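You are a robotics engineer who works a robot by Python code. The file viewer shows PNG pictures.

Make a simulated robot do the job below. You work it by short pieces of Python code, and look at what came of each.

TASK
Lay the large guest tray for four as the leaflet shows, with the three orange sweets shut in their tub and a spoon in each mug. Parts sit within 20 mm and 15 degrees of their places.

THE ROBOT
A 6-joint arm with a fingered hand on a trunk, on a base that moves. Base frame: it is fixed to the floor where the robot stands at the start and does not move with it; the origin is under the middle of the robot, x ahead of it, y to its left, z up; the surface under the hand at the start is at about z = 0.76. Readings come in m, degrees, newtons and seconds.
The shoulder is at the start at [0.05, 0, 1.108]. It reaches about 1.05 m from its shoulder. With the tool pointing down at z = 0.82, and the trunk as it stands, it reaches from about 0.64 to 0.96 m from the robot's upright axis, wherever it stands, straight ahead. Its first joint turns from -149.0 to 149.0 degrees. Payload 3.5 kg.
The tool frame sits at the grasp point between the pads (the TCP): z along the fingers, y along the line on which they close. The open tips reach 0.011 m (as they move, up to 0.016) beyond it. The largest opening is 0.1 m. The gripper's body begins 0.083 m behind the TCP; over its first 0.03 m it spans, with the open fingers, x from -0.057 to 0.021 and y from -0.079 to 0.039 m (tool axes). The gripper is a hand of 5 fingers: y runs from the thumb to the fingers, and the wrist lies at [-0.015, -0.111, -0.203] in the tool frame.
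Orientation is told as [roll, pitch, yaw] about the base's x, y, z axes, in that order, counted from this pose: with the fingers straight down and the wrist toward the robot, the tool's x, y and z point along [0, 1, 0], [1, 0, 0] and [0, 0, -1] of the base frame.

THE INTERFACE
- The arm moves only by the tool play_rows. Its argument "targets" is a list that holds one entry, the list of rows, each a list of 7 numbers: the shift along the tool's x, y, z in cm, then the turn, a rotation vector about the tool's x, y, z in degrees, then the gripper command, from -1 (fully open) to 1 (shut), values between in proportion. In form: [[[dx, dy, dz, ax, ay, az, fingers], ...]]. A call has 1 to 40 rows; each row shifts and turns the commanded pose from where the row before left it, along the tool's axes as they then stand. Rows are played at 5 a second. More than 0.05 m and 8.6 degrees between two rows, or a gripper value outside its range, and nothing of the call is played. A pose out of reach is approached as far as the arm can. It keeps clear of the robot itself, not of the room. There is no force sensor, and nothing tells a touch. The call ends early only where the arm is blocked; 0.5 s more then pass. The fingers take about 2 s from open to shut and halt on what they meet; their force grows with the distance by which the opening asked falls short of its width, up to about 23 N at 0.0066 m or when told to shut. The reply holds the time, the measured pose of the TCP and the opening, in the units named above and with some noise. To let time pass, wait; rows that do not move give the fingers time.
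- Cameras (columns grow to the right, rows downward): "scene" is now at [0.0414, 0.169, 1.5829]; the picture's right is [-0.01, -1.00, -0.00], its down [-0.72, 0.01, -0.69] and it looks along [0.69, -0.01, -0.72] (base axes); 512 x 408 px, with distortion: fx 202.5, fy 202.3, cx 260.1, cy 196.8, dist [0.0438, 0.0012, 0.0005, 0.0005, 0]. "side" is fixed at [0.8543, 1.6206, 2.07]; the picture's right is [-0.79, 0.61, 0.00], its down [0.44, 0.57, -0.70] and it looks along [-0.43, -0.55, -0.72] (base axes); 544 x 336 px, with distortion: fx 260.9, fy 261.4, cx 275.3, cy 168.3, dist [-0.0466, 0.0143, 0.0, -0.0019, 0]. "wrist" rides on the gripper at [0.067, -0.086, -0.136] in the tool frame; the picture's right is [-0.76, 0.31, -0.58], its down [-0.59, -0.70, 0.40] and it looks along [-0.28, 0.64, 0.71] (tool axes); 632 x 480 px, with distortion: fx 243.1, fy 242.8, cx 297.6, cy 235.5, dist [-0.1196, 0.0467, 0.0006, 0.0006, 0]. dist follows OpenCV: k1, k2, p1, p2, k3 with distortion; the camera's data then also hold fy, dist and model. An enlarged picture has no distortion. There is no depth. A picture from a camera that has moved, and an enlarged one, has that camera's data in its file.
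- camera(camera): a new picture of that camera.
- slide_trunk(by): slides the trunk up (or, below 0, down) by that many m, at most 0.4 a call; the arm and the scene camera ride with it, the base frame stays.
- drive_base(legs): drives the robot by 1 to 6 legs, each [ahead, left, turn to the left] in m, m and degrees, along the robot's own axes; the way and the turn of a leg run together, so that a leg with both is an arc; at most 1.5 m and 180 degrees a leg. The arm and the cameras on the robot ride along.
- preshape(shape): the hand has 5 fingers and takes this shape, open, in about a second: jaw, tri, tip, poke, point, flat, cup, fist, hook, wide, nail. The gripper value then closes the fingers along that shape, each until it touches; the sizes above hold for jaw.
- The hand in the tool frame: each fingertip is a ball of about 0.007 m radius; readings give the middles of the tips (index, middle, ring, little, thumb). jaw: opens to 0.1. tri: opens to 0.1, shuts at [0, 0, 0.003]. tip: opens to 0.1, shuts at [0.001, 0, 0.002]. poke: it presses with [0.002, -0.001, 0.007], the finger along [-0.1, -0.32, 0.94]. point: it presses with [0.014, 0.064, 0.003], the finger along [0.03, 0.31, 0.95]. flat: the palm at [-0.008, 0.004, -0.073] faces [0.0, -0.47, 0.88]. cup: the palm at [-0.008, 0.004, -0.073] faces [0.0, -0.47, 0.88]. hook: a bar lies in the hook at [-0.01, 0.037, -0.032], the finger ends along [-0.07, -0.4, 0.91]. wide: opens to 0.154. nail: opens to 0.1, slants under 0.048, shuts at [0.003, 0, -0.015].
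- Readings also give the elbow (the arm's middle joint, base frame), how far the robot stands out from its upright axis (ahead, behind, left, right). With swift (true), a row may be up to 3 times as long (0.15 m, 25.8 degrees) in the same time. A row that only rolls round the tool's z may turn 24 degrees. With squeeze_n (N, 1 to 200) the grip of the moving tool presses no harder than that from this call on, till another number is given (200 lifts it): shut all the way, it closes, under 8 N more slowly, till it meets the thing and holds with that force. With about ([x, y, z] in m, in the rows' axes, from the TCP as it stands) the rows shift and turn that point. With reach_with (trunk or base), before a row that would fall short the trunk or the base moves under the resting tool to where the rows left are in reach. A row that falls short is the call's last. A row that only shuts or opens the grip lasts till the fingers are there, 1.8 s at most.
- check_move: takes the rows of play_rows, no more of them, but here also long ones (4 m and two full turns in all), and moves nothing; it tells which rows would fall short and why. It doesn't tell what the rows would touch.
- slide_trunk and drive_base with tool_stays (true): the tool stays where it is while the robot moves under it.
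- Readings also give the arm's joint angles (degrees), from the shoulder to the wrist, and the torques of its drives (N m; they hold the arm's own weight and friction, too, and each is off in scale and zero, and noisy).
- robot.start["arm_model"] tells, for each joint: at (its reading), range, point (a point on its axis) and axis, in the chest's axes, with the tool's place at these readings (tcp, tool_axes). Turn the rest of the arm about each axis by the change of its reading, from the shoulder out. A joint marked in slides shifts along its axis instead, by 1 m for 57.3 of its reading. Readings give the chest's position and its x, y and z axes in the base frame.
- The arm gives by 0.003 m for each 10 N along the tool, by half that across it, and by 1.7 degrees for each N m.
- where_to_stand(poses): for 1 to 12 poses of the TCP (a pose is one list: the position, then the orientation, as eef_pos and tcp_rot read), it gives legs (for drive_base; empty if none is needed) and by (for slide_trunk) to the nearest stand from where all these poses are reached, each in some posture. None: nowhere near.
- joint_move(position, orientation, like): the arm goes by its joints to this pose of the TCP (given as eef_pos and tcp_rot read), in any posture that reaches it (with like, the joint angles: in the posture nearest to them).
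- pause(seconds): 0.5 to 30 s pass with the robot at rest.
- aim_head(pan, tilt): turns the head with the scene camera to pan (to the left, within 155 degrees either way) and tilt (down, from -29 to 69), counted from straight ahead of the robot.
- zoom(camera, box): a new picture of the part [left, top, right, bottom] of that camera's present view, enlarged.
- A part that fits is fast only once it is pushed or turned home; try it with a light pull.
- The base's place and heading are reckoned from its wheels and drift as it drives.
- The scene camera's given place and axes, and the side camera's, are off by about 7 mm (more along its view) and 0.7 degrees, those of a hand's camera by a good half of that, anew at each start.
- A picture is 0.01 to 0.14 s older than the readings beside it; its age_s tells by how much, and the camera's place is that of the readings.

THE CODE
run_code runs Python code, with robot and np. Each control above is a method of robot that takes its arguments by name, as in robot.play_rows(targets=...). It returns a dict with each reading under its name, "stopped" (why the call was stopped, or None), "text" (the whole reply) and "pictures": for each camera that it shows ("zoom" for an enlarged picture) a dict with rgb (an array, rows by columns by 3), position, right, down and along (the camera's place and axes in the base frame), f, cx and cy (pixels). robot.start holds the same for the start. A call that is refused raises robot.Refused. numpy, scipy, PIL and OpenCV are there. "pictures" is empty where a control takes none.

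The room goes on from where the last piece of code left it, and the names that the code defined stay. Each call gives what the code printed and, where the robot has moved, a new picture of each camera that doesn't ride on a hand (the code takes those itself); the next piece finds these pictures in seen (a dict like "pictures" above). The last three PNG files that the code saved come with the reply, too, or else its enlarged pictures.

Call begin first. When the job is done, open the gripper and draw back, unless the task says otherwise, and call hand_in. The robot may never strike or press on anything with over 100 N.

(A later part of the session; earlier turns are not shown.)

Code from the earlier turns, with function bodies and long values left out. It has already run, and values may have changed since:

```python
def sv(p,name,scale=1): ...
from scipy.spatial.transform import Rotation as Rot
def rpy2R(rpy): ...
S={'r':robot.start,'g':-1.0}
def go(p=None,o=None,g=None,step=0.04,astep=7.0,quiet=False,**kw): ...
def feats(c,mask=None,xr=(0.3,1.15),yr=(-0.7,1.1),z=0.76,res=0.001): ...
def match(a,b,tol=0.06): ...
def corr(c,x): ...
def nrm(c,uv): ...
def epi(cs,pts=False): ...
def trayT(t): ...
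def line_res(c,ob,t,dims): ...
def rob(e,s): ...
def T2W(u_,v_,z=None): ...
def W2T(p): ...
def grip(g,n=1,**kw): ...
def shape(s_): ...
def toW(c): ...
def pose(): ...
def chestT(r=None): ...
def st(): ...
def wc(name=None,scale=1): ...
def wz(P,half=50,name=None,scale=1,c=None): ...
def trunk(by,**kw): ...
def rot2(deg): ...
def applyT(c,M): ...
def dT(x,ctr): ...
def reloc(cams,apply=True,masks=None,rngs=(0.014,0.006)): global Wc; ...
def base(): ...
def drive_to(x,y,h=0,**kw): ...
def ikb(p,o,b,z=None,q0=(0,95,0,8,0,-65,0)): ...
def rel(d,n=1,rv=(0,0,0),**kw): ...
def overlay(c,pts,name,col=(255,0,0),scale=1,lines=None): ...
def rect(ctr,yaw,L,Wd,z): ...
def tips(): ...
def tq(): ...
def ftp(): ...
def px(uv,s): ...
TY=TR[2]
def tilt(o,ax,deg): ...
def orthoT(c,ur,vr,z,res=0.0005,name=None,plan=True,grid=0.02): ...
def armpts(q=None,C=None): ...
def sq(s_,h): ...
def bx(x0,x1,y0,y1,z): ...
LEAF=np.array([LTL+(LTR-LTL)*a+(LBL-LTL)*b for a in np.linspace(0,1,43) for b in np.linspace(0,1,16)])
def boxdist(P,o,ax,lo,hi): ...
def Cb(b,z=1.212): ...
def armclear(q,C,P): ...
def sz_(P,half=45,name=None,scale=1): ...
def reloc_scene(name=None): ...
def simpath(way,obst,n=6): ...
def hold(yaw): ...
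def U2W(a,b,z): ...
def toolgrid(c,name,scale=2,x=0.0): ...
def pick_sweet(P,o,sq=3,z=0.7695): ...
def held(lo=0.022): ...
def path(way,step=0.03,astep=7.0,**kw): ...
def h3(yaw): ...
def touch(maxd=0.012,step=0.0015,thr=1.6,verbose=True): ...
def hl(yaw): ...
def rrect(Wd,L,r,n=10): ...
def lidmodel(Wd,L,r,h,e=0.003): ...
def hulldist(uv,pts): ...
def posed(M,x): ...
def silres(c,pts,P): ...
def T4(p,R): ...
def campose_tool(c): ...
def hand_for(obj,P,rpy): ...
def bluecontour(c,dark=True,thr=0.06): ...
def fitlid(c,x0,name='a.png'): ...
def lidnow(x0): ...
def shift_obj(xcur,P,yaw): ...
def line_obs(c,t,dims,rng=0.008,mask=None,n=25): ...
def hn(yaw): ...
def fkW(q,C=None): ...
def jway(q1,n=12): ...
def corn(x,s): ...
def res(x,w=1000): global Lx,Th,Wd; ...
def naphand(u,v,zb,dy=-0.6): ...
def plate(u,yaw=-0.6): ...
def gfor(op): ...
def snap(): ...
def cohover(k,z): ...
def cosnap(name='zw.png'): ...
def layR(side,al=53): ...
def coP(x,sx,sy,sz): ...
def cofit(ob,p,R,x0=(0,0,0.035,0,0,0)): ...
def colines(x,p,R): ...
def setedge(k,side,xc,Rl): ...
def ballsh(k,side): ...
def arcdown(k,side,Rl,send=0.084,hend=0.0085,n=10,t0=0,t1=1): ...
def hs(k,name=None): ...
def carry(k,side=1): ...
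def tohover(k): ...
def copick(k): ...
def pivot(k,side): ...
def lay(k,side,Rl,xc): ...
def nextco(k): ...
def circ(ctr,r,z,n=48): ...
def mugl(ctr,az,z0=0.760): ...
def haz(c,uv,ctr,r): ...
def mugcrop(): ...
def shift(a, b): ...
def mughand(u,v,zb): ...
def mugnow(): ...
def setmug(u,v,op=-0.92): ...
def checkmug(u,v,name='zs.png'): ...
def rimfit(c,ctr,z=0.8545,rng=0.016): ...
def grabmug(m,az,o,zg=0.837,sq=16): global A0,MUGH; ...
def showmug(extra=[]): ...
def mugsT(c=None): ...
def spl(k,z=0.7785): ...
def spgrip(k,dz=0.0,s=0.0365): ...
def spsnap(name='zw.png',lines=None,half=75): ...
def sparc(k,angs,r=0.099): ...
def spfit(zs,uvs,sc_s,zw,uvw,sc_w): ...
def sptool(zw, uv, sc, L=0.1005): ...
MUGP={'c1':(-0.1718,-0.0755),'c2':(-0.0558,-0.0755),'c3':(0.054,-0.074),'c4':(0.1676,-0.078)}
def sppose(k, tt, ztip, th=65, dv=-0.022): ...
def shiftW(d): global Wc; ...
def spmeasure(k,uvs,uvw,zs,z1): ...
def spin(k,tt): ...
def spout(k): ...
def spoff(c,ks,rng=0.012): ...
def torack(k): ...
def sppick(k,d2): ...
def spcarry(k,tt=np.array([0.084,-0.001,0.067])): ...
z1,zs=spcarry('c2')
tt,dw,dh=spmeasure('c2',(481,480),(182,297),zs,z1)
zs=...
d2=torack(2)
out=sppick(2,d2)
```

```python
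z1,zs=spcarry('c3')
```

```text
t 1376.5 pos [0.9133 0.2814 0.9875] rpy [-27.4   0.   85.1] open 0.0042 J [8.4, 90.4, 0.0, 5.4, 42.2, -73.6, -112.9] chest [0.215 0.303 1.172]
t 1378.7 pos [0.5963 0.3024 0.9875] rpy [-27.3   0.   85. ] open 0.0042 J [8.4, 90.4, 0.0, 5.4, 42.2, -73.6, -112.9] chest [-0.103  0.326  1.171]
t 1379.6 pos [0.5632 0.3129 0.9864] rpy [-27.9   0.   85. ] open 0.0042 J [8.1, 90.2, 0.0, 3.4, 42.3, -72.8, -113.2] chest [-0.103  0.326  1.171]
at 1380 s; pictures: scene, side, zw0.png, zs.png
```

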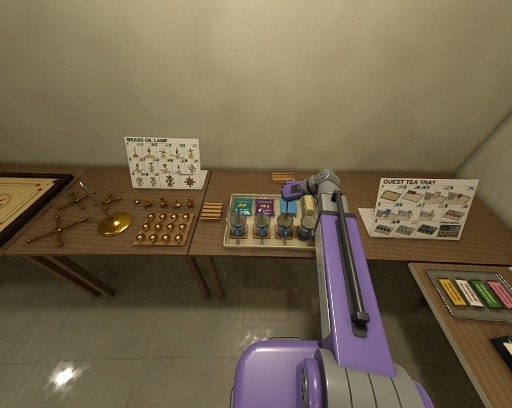

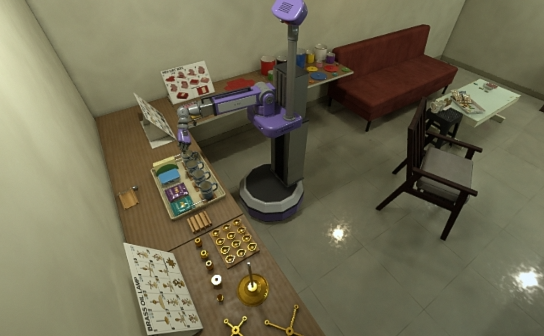

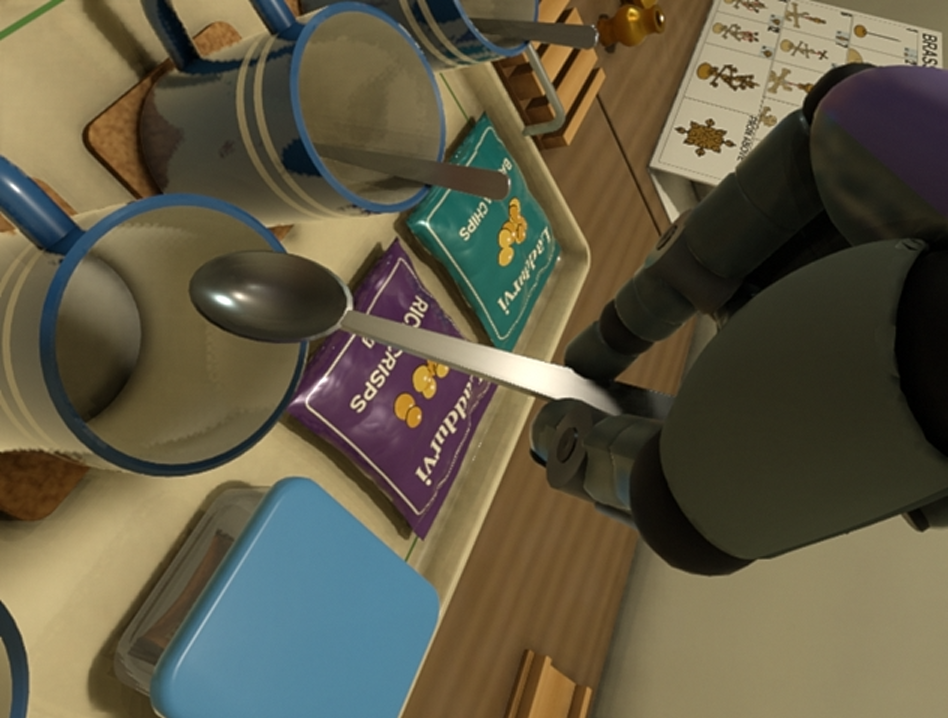

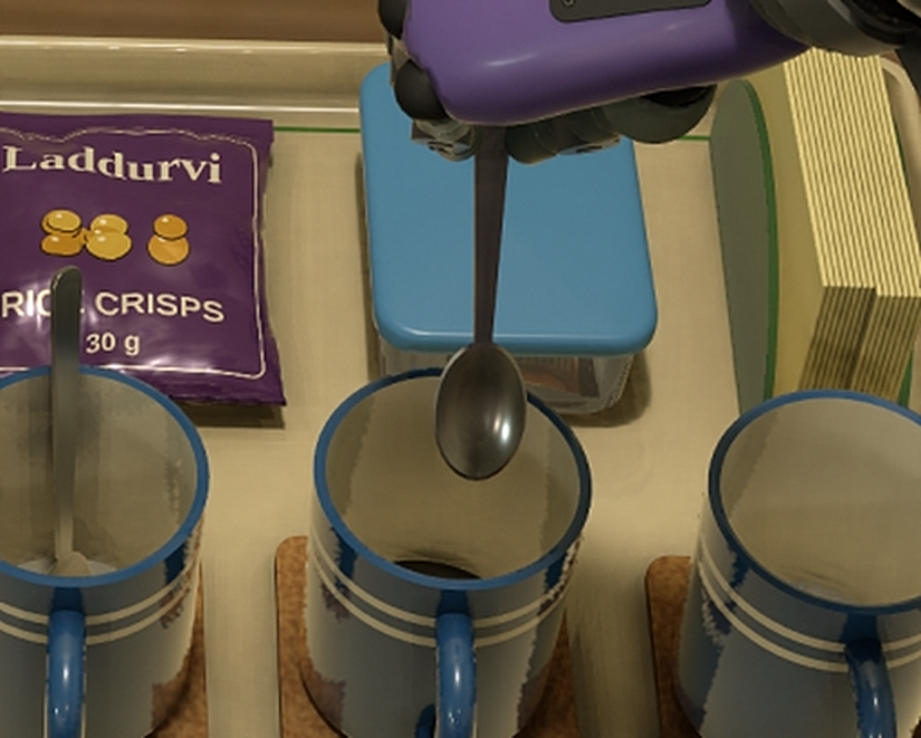

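```python
tt,dw,dh=spmeasure('c3',(477,479),(189,288),zs,z1)
if np.linalg.norm(dw-dh)<0.005 and 0.098<np.linalg.norm(tt)<0.115:
    shiftW(-(0.7*dw+0.3*dh)); spin('c3',tt); zw,zs=spout('c3')
```

```text
tip [ 0.0826 -0.0025  0.0642] [0.0007, 0.0007] len 0.103 sphere [ 0.0822 -0.0012  0.0665]
mug off wrist [-0.0004  0.0016] 0.104 head [-0.0028  0.002 ] 0.108
path ok True end q [   7.9   78.4    0.     3.7   45.8  -63.9 -122.4] {'leaf': 0.322}
t 1382.6 pos [0.5637 0.3135 0.8743] rpy [-28.2   0.   85. ] open 0.0043 J [7.8, 78.4, 0.0, 3.8, 45.7, -63.8, -122.1] chest [-0.102  0.324  1.171]
0.0191
t 1388.0 pos [0.5958 0.2385 0.9901] rpy [-0.5 -0.1 85.2] open 0.0189 J [12.5, 91.9, 0.0, 11.5, 36.7, -98.0, -98.5] chest [-0.102  0.324  1.171]
at 1388 s; pictures: scene, side, zw1.png, zw.png, zs.png
```

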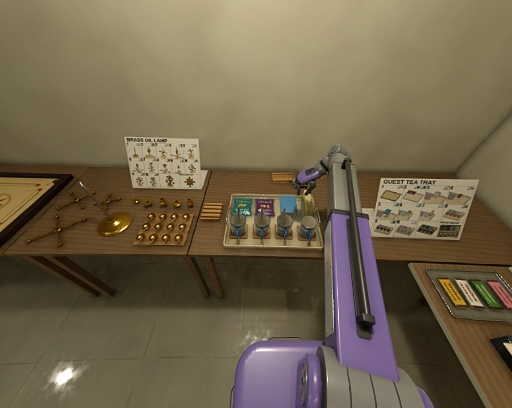

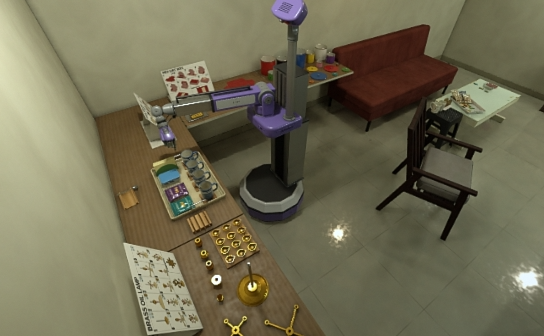

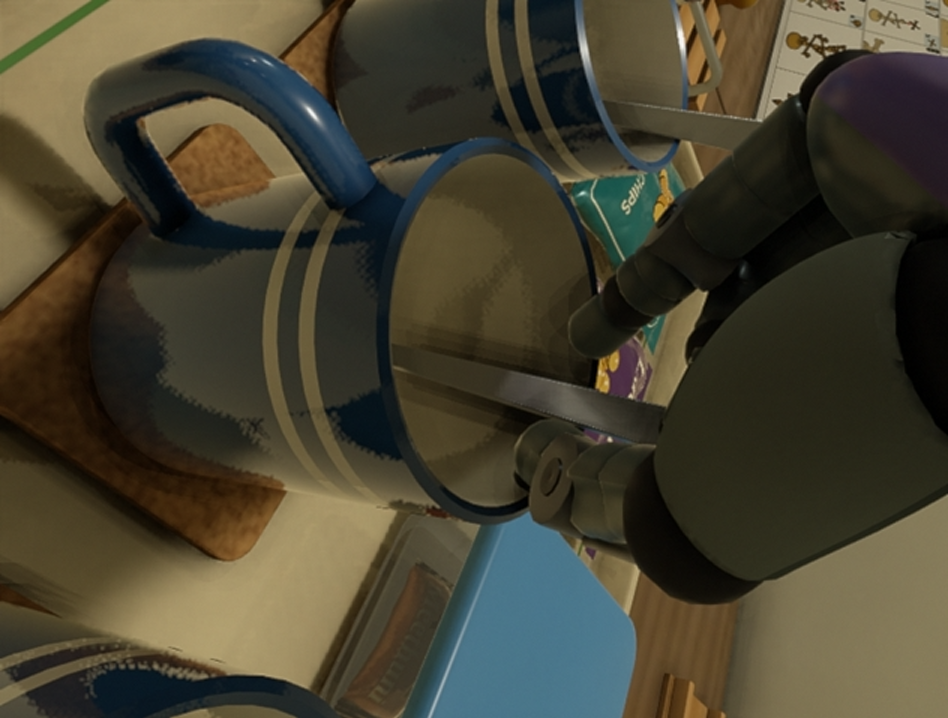

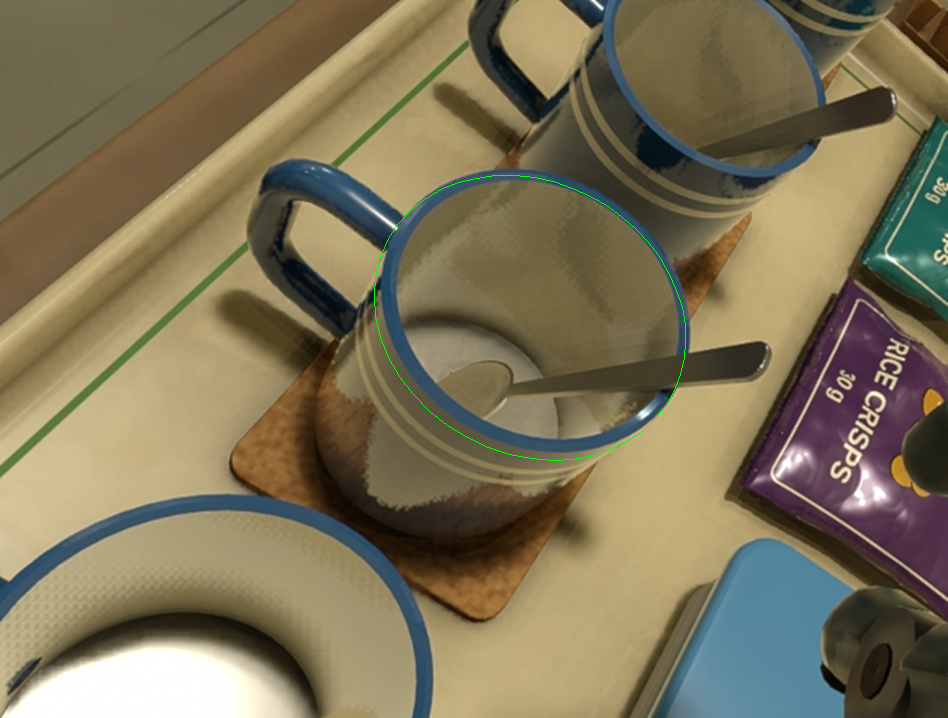

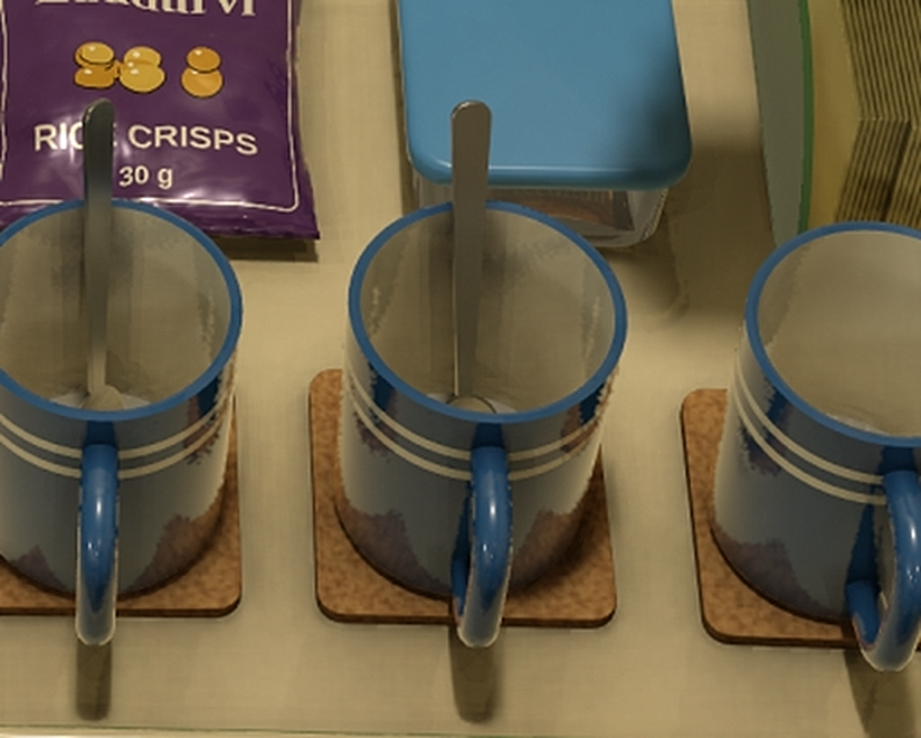

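```python
d2=torack(3)
```

```text
base [0.216 0.297] [0.2073, 0.2964, -5.7]
t 1396.8 pos [0.954  0.1887 0.8791] rpy [-15.2   0.1  88.6] open 0.0252 J [14.6, 82.4, 0.0, 11.9, 39.8, -82.7, -117.7] chest [0.217 0.299 1.171]
off [-0.0002 -0.003 ] 0.214
t 1399.4 pos [0.9897 0.1887 0.7972] rpy [-15.   -0.1  88.2] open 0.0252 J [13.8, 76.5, 0.0, 14.7, 40.6, -77.8, -120.7] chest [0.217 0.302 1.171]
off2 [0.0005 0.0012] 0.175
[0.0007, 0.0158, 0.0031] [-0.0002, -0.0174, 0.0029]
at 1400 s; pictures: scene, side, zw.png
```

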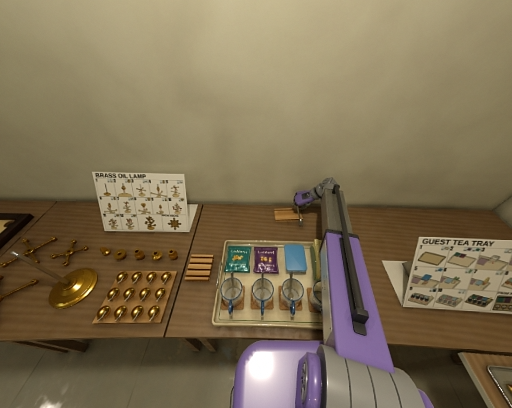

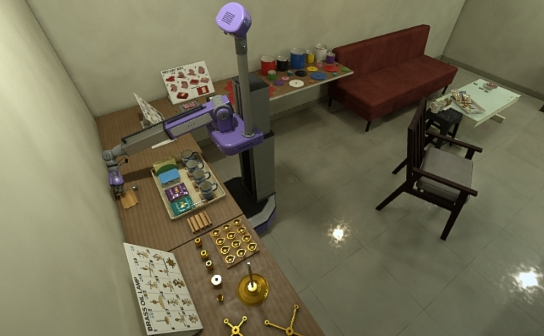

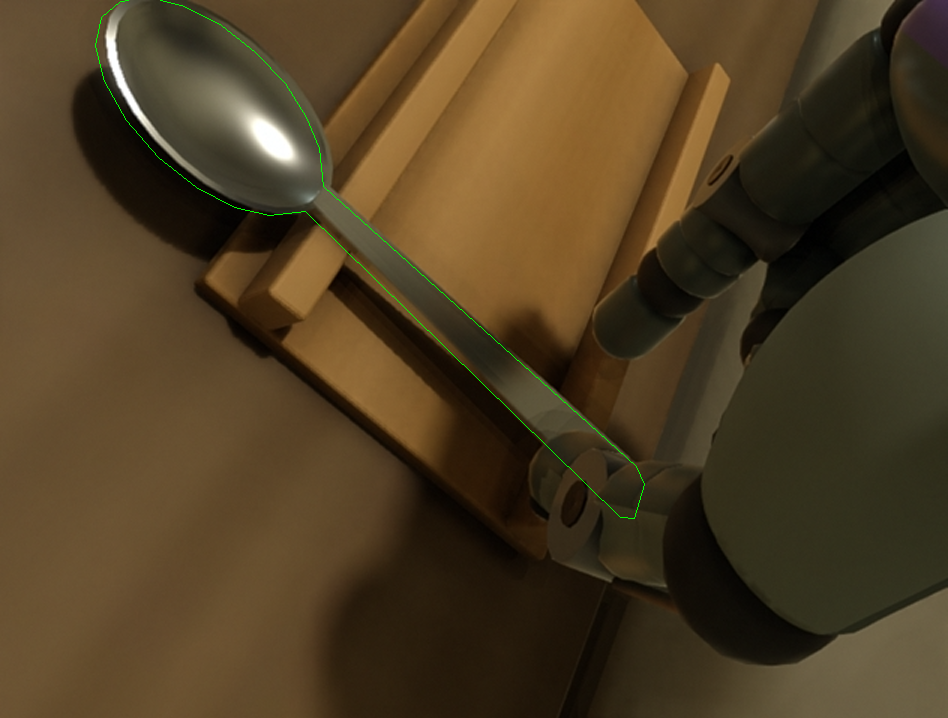

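```python
out=sppick(3,d2); print(out is not None)
```

```text
t 1404.2 pos [0.9907 0.1871 0.7798] rpy [-14.8   0.   88.8] open 0.0252 J [13.9, 75.1, 0.0, 15.1, 40.7, -77.2, -121.9] chest [0.217 0.301 1.171]
[[0.9912 0.2029 0.7766]
 [0.9913 0.1697 0.777 ]] [-0.11, 14.34, 0.15, -9.1, 0.94, -0.09, -0.11]
1406.6 0.0133 [0.0004 0.0127 0.0028] [ 0.0014 -0.0067  0.0028]
t 1410.3 pos [0.935  0.1903 0.8524] rpy [-14.9   0.   88.3] open 0.0129 J [15.1, 79.9, 0.0, 11.1, 40.0, -81.3, -119.3] chest [0.217 0.301 1.171]
True
at 1411 s; pictures: scene, side, zw1.png, zw0.png, zs.png
```

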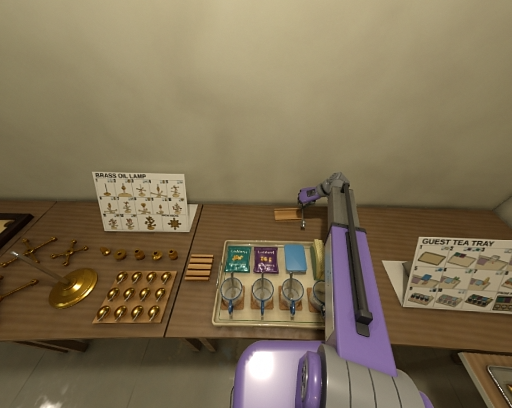

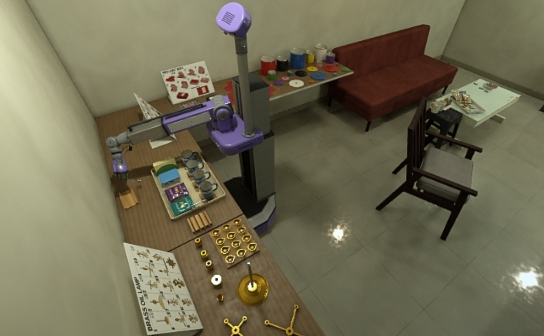

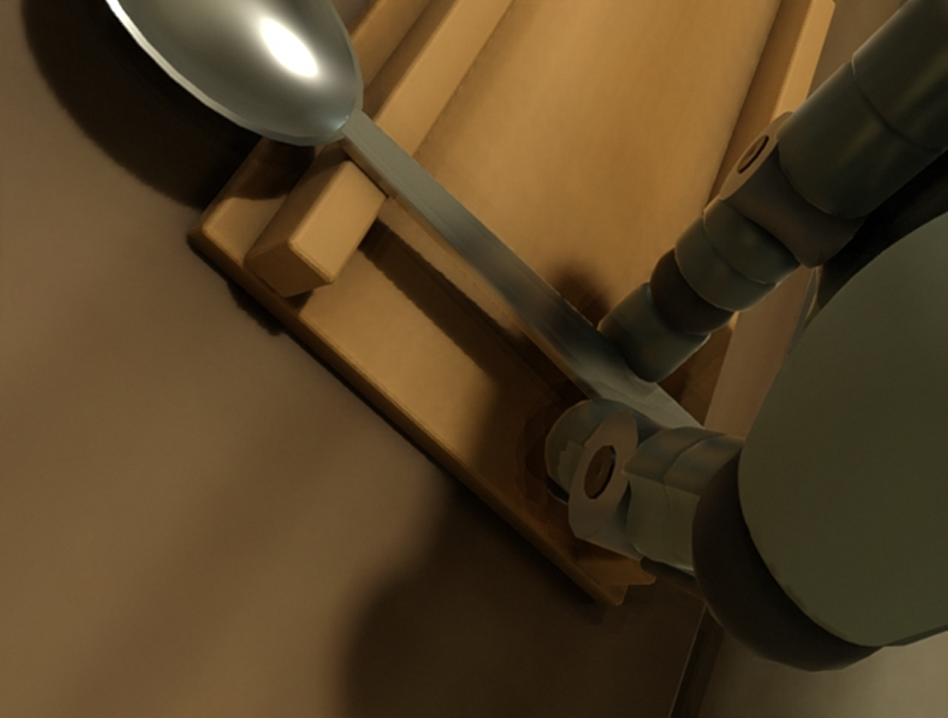

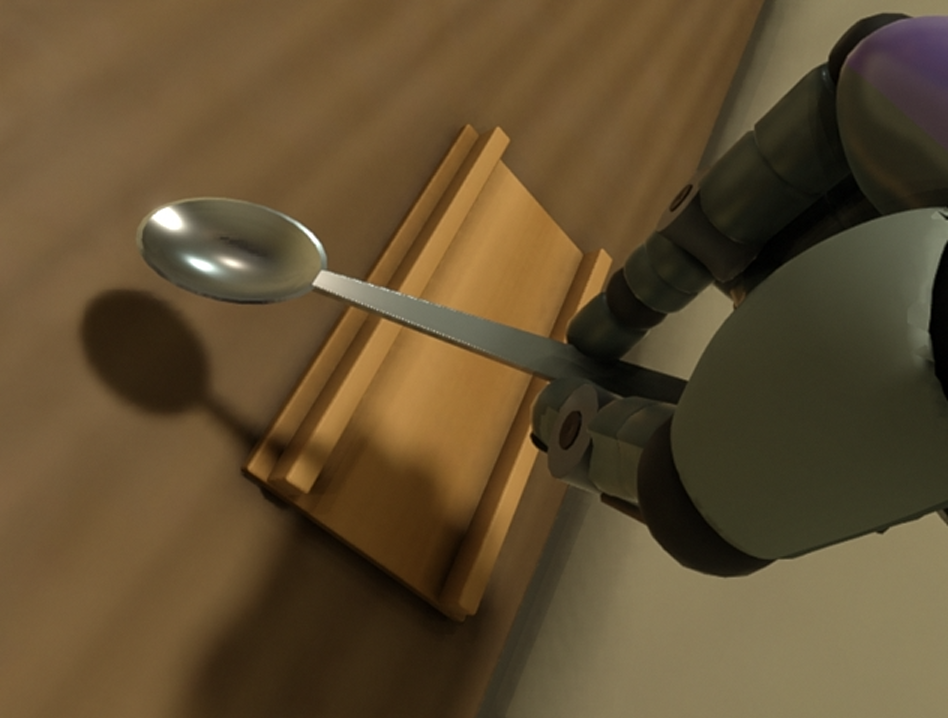

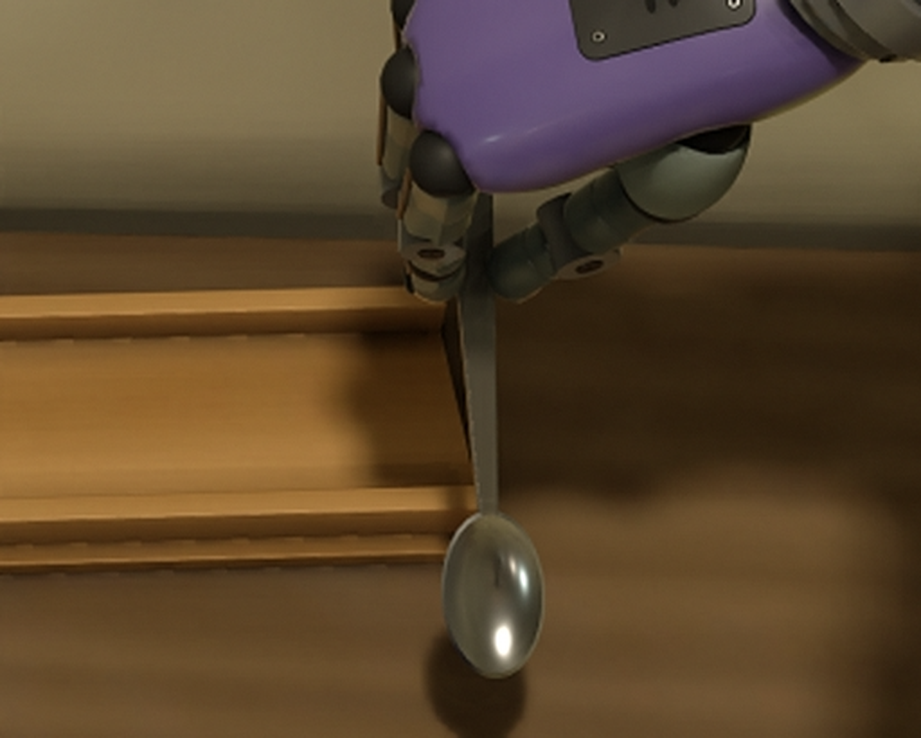

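```python
z1,zs=spcarry('c4')
```

```text
t 1412.9 pos [0.9013 0.1687 0.9863] rpy [-28.3   0.1  84.9] open 0.013 J [19.1, 90.1, 0.0, 6.4, 44.3, -80.2, -121.6] chest [0.216 0.302 1.172]
t 1415.1 pos [0.5792 0.1908 0.9851] rpy [-28.1   0.   84.7] open 0.013 J [19.1, 90.1, 0.0, 6.4, 44.3, -80.1, -121.6] chest [-0.106  0.324  1.17 ]
t 1415.8 pos [0.5523 0.1981 0.9869] rpy [-27.7   0.1  85.3] open 0.013 J [19.4, 90.3, 0.0, 4.9, 44.1, -81.2, -121.7] chest [-0.107  0.324  1.17 ]
at 1416 s; pictures: scene, side, zw0.png, zs.png
```

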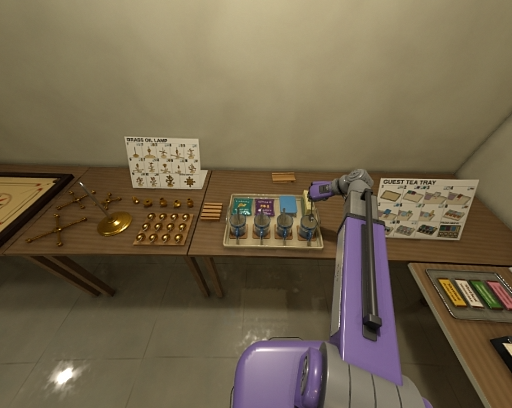

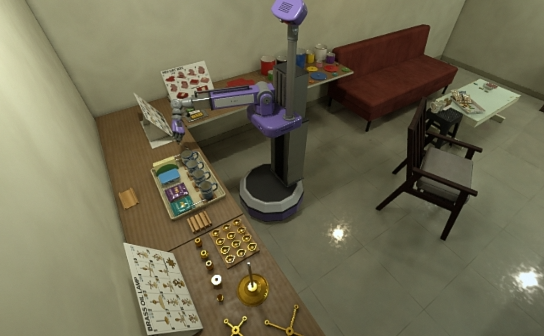

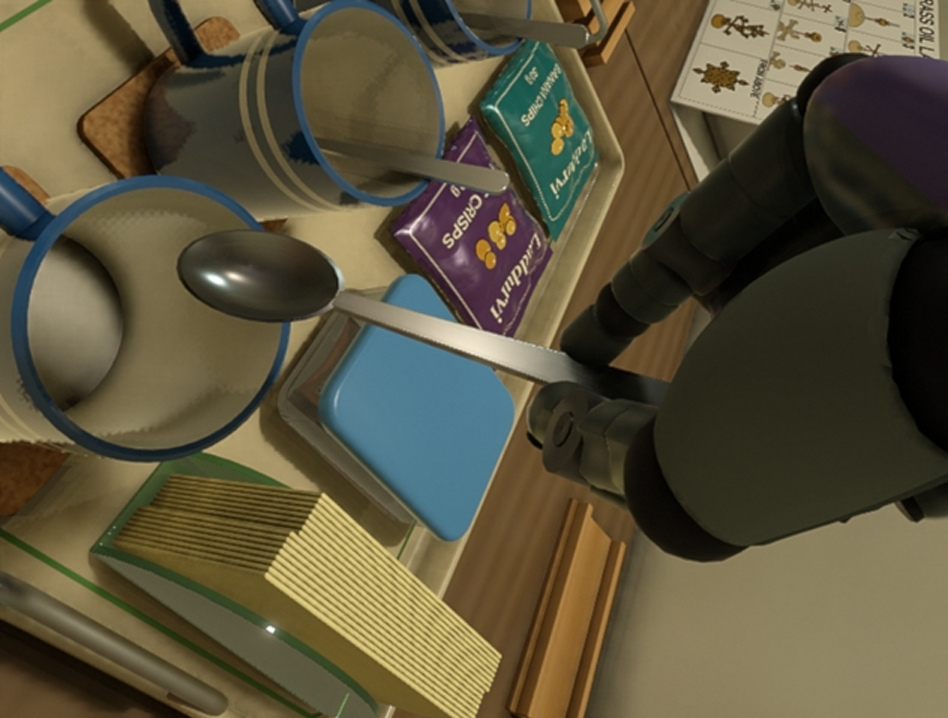

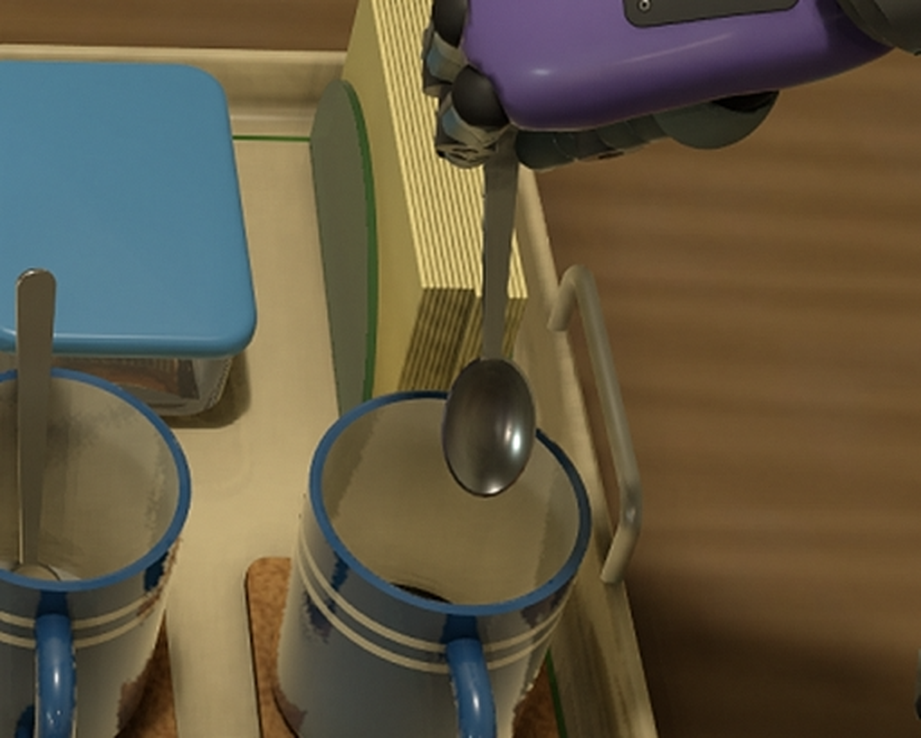

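```python
tt,dw,dh=spmeasure('c4',(485,496),(177,265),zs,z1)
if np.linalg.norm(dw-dh)<0.005 and 0.098<np.linalg.norm(tt)<0.115:
    shiftW(-(0.7*dw+0.3*dh)); spin('c4',tt); zw,zs=spout('c4')
```

```text
tip [ 0.0877 -0.0017  0.0593] [0.0002, 0.0002] len 0.1043 sphere [ 0.0875 -0.0017  0.0591]
mug off wrist [-0.0068 -0.0012] 0.105 head [-0.0068  0.0012] 0.105
path ok True end q [  20.2   78.1    0.     4.2   48.9  -70.2 -134.6] {'leaf': 0.237}
t 1418.9 pos [0.5474 0.2007 0.8752] rpy [-32.1   0.1  84.8] open 0.0137 J [20.2, 78.0, 0.0, 4.1, 48.7, -70.0, -134.3] chest [-0.1    0.325  1.17 ]
0.0212
t 1425.3 pos [0.581  0.1276 0.9907] rpy [-0.2  0.2 85.4] open 0.0212 J [21.5, 91.9, 0.0, 12.9, 35.3, -103.7, -106.0] chest [-0.099  0.324  1.17 ]
at 1425 s; pictures: scene, side, zw1.png, zw.png, zs.png
```

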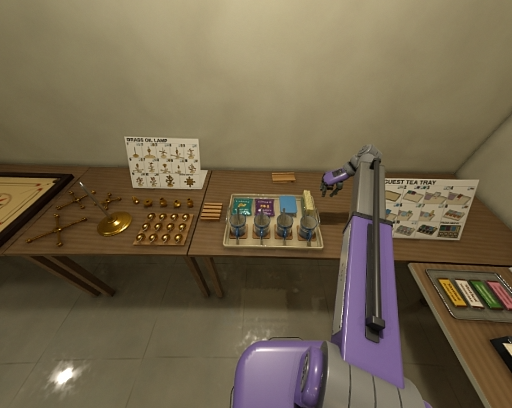

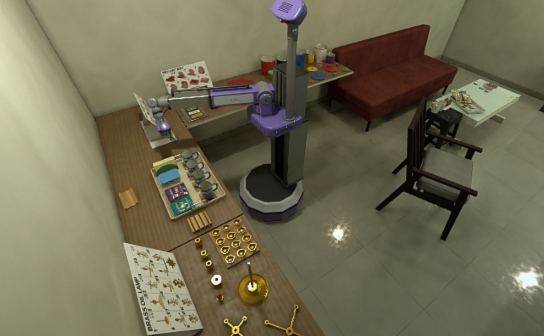

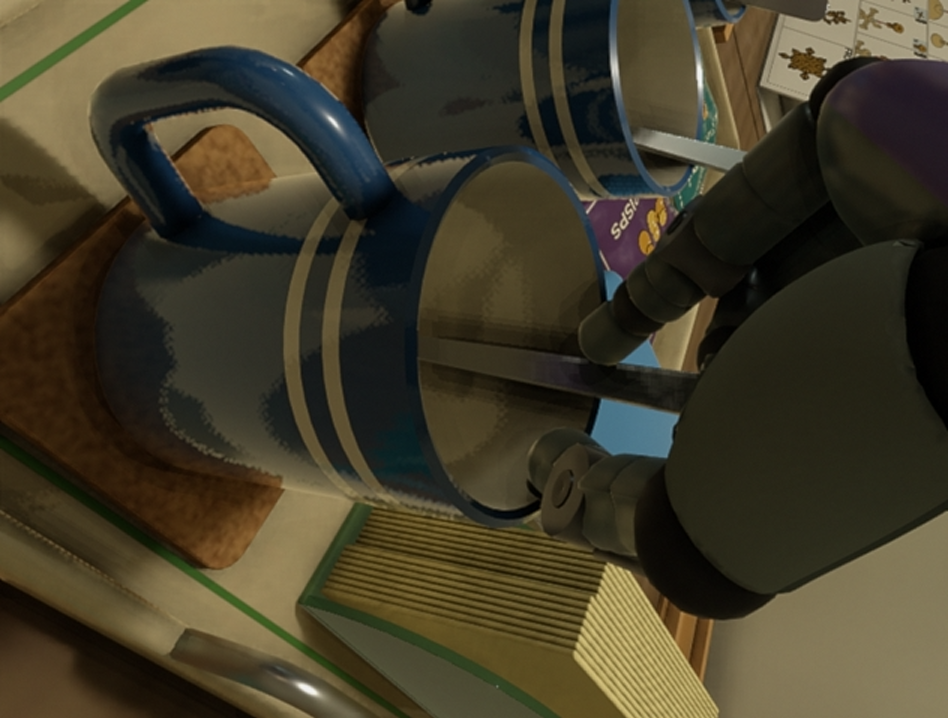

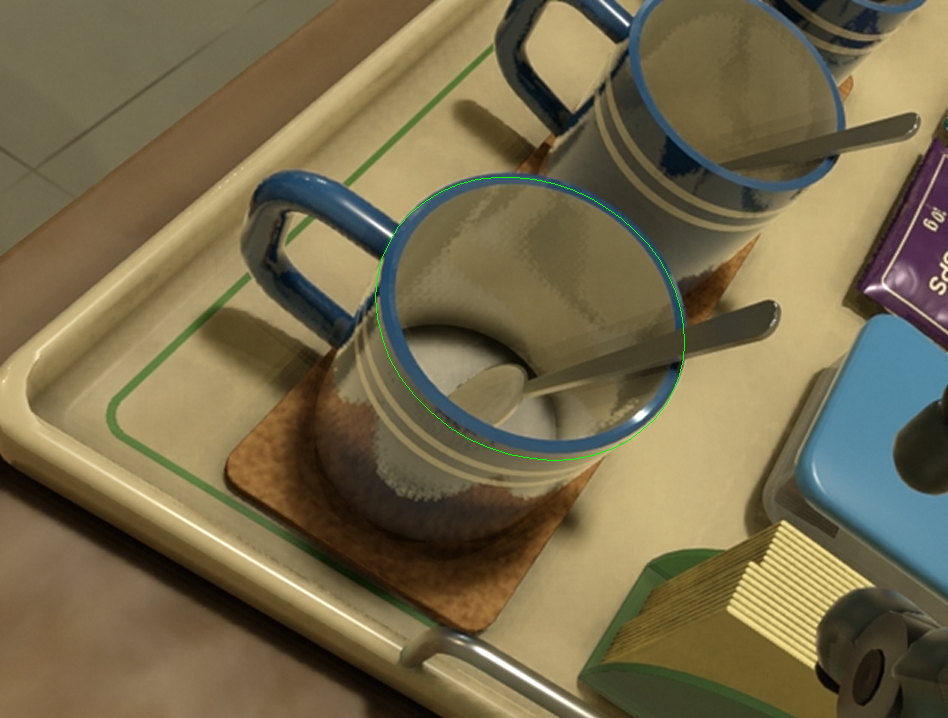

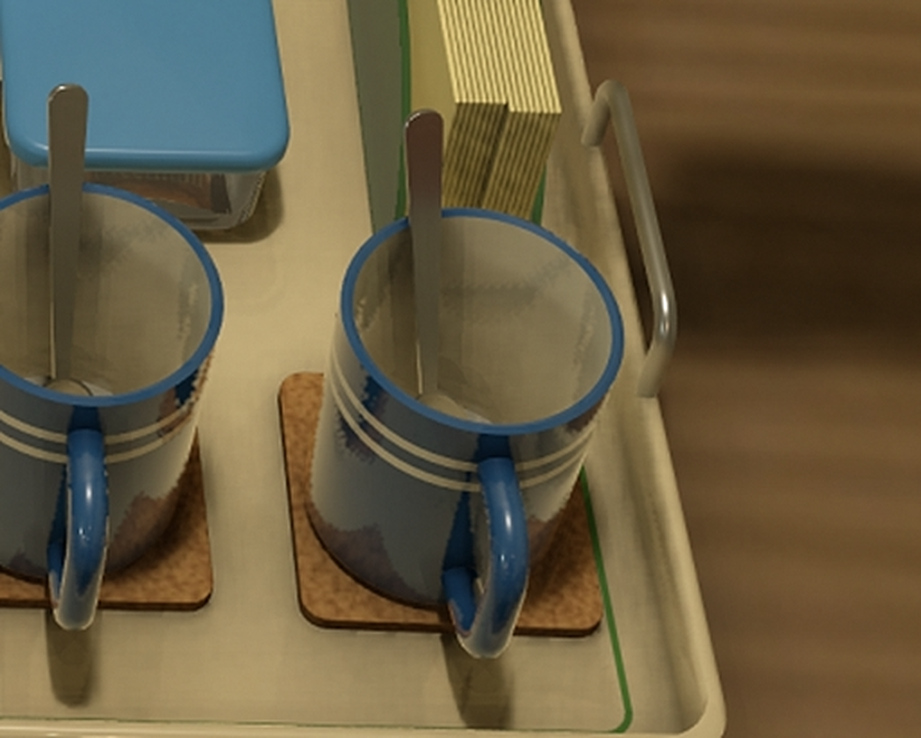

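```python
al=np.array([-0.28,0.64,0.71]); al/=np.linalg.norm(al)
def downR(yaw,frac=0.6):
    R=rpy2R([0,0,yaw]); a=R@al; ax=np.cross(a,[0,0,-1]); ang=np.arccos(-a[2]); return Rot.from_rotvec(ax/np.linalg.norm(ax)*ang*frac).as_matrix()@R
Rd=downR(70,0.65); ims=[]; ZW={}; ZS={}
CAMT=np.array([0.067,-0.086,-0.136])
for k in ('c4','c3','c2','c1'):
    u,v=MUGP[k]; pc=T2W(u,v+0.0,1.13); ph=pc-Rd@CAMT
    if not simpath([(ph,Rd)],{'leaf':LEAF}): break
    go(ph,Rd,quiet=True); m=T2W(u,v,0.82); z=wz(m,62); ZW[k]=z
    ims.append(orthoT(z,(u-0.056,u+0.056),(v-0.09,v+0.07),0.8675,0.0003,plan=False,grid=0.02))
sv(np.hstack(ims[::-1]),'o.png'); st()
```

```text
path ok True end q [   8.5   91.1    0.    11.7   12.1 -100.1  -77.8] {'leaf': 0.182}
path ok True end q [ -1.   91.1   0.   11.6  13.4 -98.  -68.3] {'leaf': 0.201}
path ok True end q [-10.1  91.1   0.   12.2  14.3 -95.8 -59.5] {'leaf': 0.216}
path ok True end q [-19.2  91.1   0.   14.   14.9 -93.5 -50.7] {'leaf': 0.231}
t 1426.8 pos [0.5783 0.1328 0.9887] rpy [ 0.9  1.7 84.4] open 0.0212 J [20.7, 92.0, 0.0, 12.7, 33.8, -103.2, -104.3] chest [-0.099  0.324  1.17 ]
at 1427 s; pictures: scene, side, o.png
```

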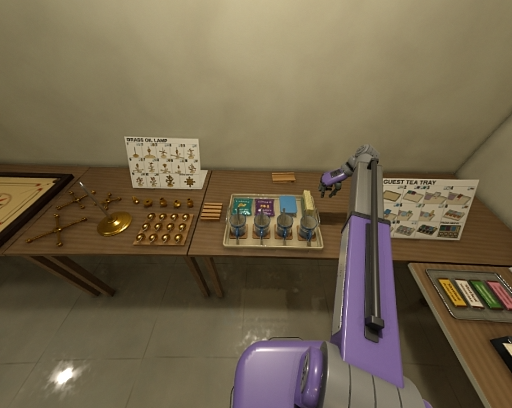

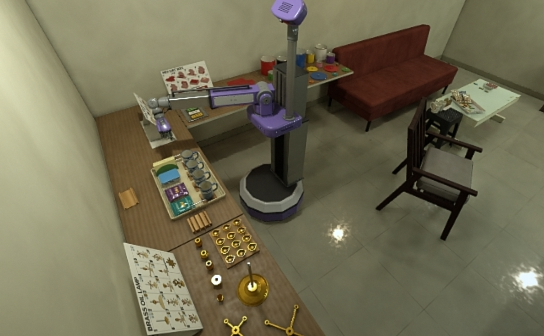

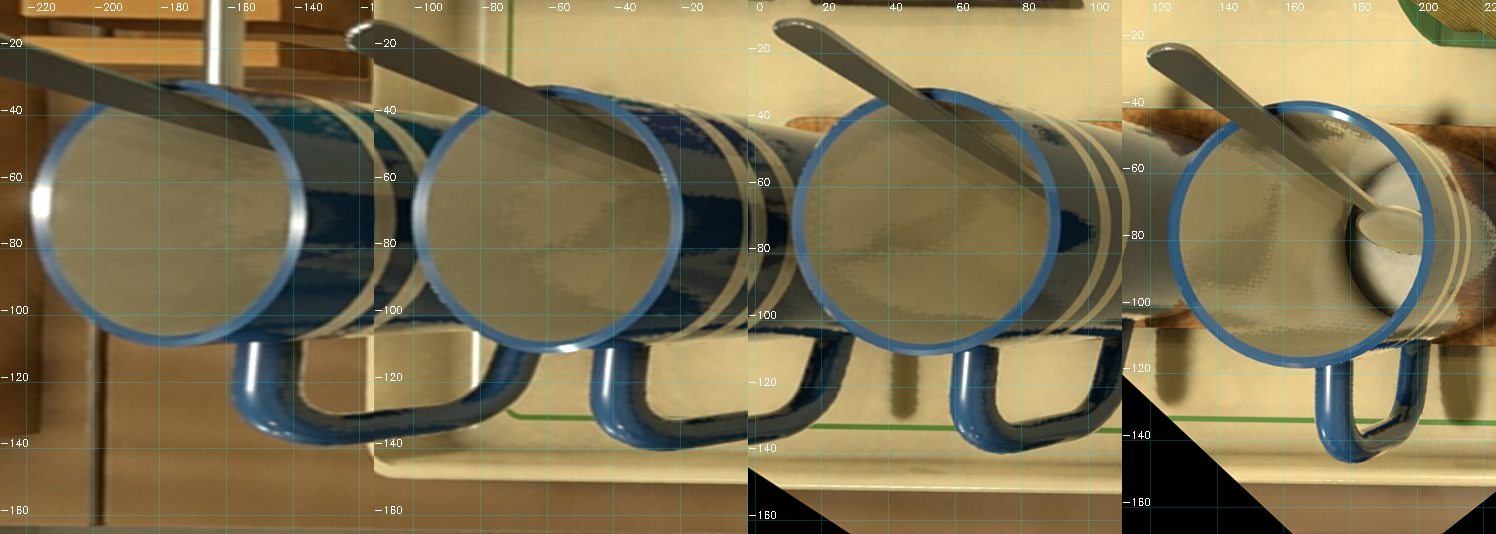

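```python
print([l for l in S['r']['text'].split('\n') if 'reach' in l])
go([0.62,0.17,0.99],[0,0,60]); go([0.66,0.17,0.99],[0,0,TY])
Rd=rpy2R([0,0,TY]); ims=[]
for k in ('c4','c3','c2','c1'):
    u,v=MUGP[k]; pc=T2W(u-0.005,v+0.0,1.125); ph=pc-Rd@CAMT
    if not simpath([(ph,Rd)],{'leaf':LEAF}): break
    go(ph,Rd); m=T2W(u,v,0.82); z=wz(m,75); ZW[k]=z
    ims.append(orthoT(z,(u-0.056,u+0.056),(v-0.09,v+0.07),0.8675,0.0003,plan=False,grid=0.02))
sv(np.hstack(ims[::-1]),'o.png')
```

```text
["out of reach, approached as far as the arm can: row 1 (row 1: the arm would meet the robot's body; short by 0.037 m and 3.0 degrees)"]
t 1427.1 pos [0.5783 0.1328 0.9887] rpy [ 0.9  1.7 84.4] open 0.0212 J [20.7, 92.0, 0.0, 12.7, 33.8, -103.2, -104.3] chest [-0.099  0.324  1.17 ]
t 1427.4 pos [0.5783 0.1328 0.9887] rpy [ 0.9  1.7 84.4] open 0.0212 J [20.7, 92.0, 0.0, 12.7, 33.8, -103.2, -104.3] chest [-0.099  0.324  1.17 ]
path ok True end q [ 15.5  92.1   0.    5.7  10.6 -56.4 -17.7] {'leaf': 0.178}
t 1427.7 pos [0.5783 0.1328 0.9887] rpy [ 0.9  1.7 84.4] open 0.0212 J [20.7, 92.0, 0.0, 12.7, 33.8, -103.2, -104.3] chest [-0.099  0.324  1.17 ]
path ok True end q [  4.2  92.2   0.    4.9   2.5 -55.2  -4.1] {'leaf': 0.189}
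t 1428.0 pos [0.5783 0.1328 0.9887] rpy [ 0.9  1.7 84.4] open 0.0212 J [20.7, 92.0, 0.0, 12.7, 33.8, -103.2, -104.3] chest [-0.099  0.324  1.17 ]
path ok True end q [ -6.9  92.2   0.    5.1  -5.6 -55.5   9.4] {'leaf': 0.202}
t 1428.3 pos [0.5783 0.1327 0.9887] rpy [ 0.9  1.7 84.4] open 0.0212 J [20.7, 92.0, 0.0, 12.7, 33.8, -103.2, -104.3] chest [-0.099  0.324  1.17 ]
path ok True end q [-18.   92.1   0.    6.6 -13.4 -57.3  22.6] {'leaf': 0.216}
t 1428.6 pos [0.5783 0.1327 0.9887] rpy [ 0.9  1.7 84.4] open 0.0212 J [20.7, 92.0, 0.0, 12.7, 33.8, -103.2, -104.3] chest [-0.099  0.324  1.17 ]
at 1429 s; pictures: scene, side, o.png
```

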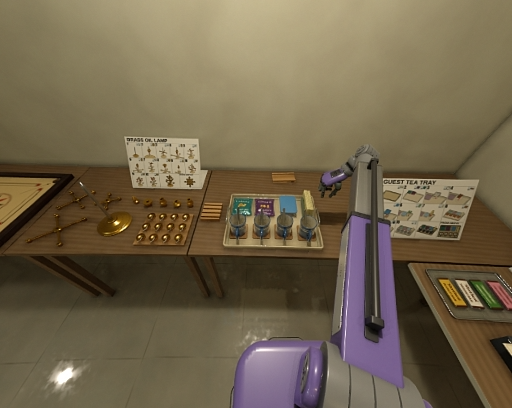

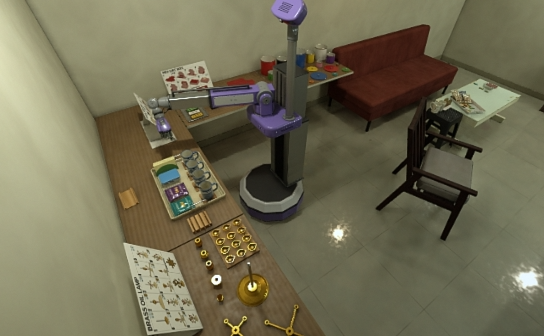

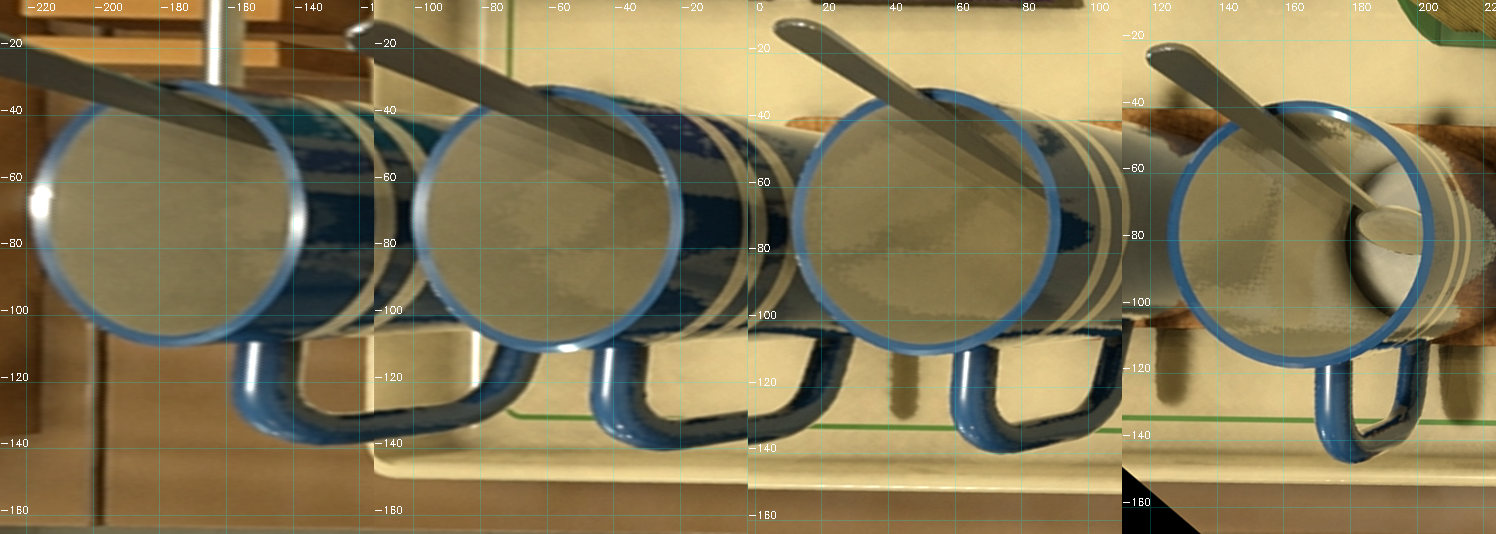

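```python
g=float(S['g'])
for rv in [(0,-5,0),(0,5,0),(5,0,0),(-5,0,0),(0,0,5),(0,0,-5)]:
    r=robot.check_move(targets=[[[0,0,0,*rv,g]]*3]); print(rv,r['text'][:260].replace('\n',' | '))
```

```text
(0, -5, 0) every row is in reach | fingertips at the last pose, as now bent (base frame): [[0.564, 0.136, 0.985], [0.56, 0.108, 1.024], [0.571, 0.102, 1.035], [0.578, 0.102, 1.045], [0.559, 0.101, 0.988]]
(0, 5, 0) would fall short: row 1, 2, 3 (row 1: the arm would meet the robot's body; short by 0.0 m and 5.0 degrees; no clear posture reaches the last pose from here; it does with the tool turned by [-2.0, -15.0, 0.0] degrees about the base axes; with reach_with the rob
(5, 0, 0) every row is in reach | fingertips at the last pose, as now bent (base frame): [[0.562, 0.134, 0.981], [0.57, 0.116, 1.024], [0.583, 0.112, 1.033], [0.594, 0.114, 1.04], [0.558, 0.102, 0.993]]
(-5, 0, 0) would fall short: row 1, 2, 3 (row 1: the arm would meet the robot's body; short by 0.0 m and 3.0 degrees; no clear posture reaches the last pose from here; it does with the base 0.071 m ahead and 0.071 to the left; it does with the tool turned by [-15.0, 2.0,
(0, 0, 5) would fall short: row 1, 2, 3 (row 1: the arm would meet the robot's body; short by 0.0 m and 5.0 degrees; no clear posture reaches the last pose from here; it does with the base -0.071 m ahead and -0.071 to the left; it does with the tool turned by [6.0, -14.
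(0, 0, -5) every row is in reach | fingertips at the last pose, as now bent (base frame): [[0.558, 0.136, 0.985], [0.572, 0.109, 1.023], [0.586, 0.107, 1.03], [0.596, 0.109, 1.038], [0.563, 0.101, 0.988]]
at 1429 s; pictures: scene, side
```

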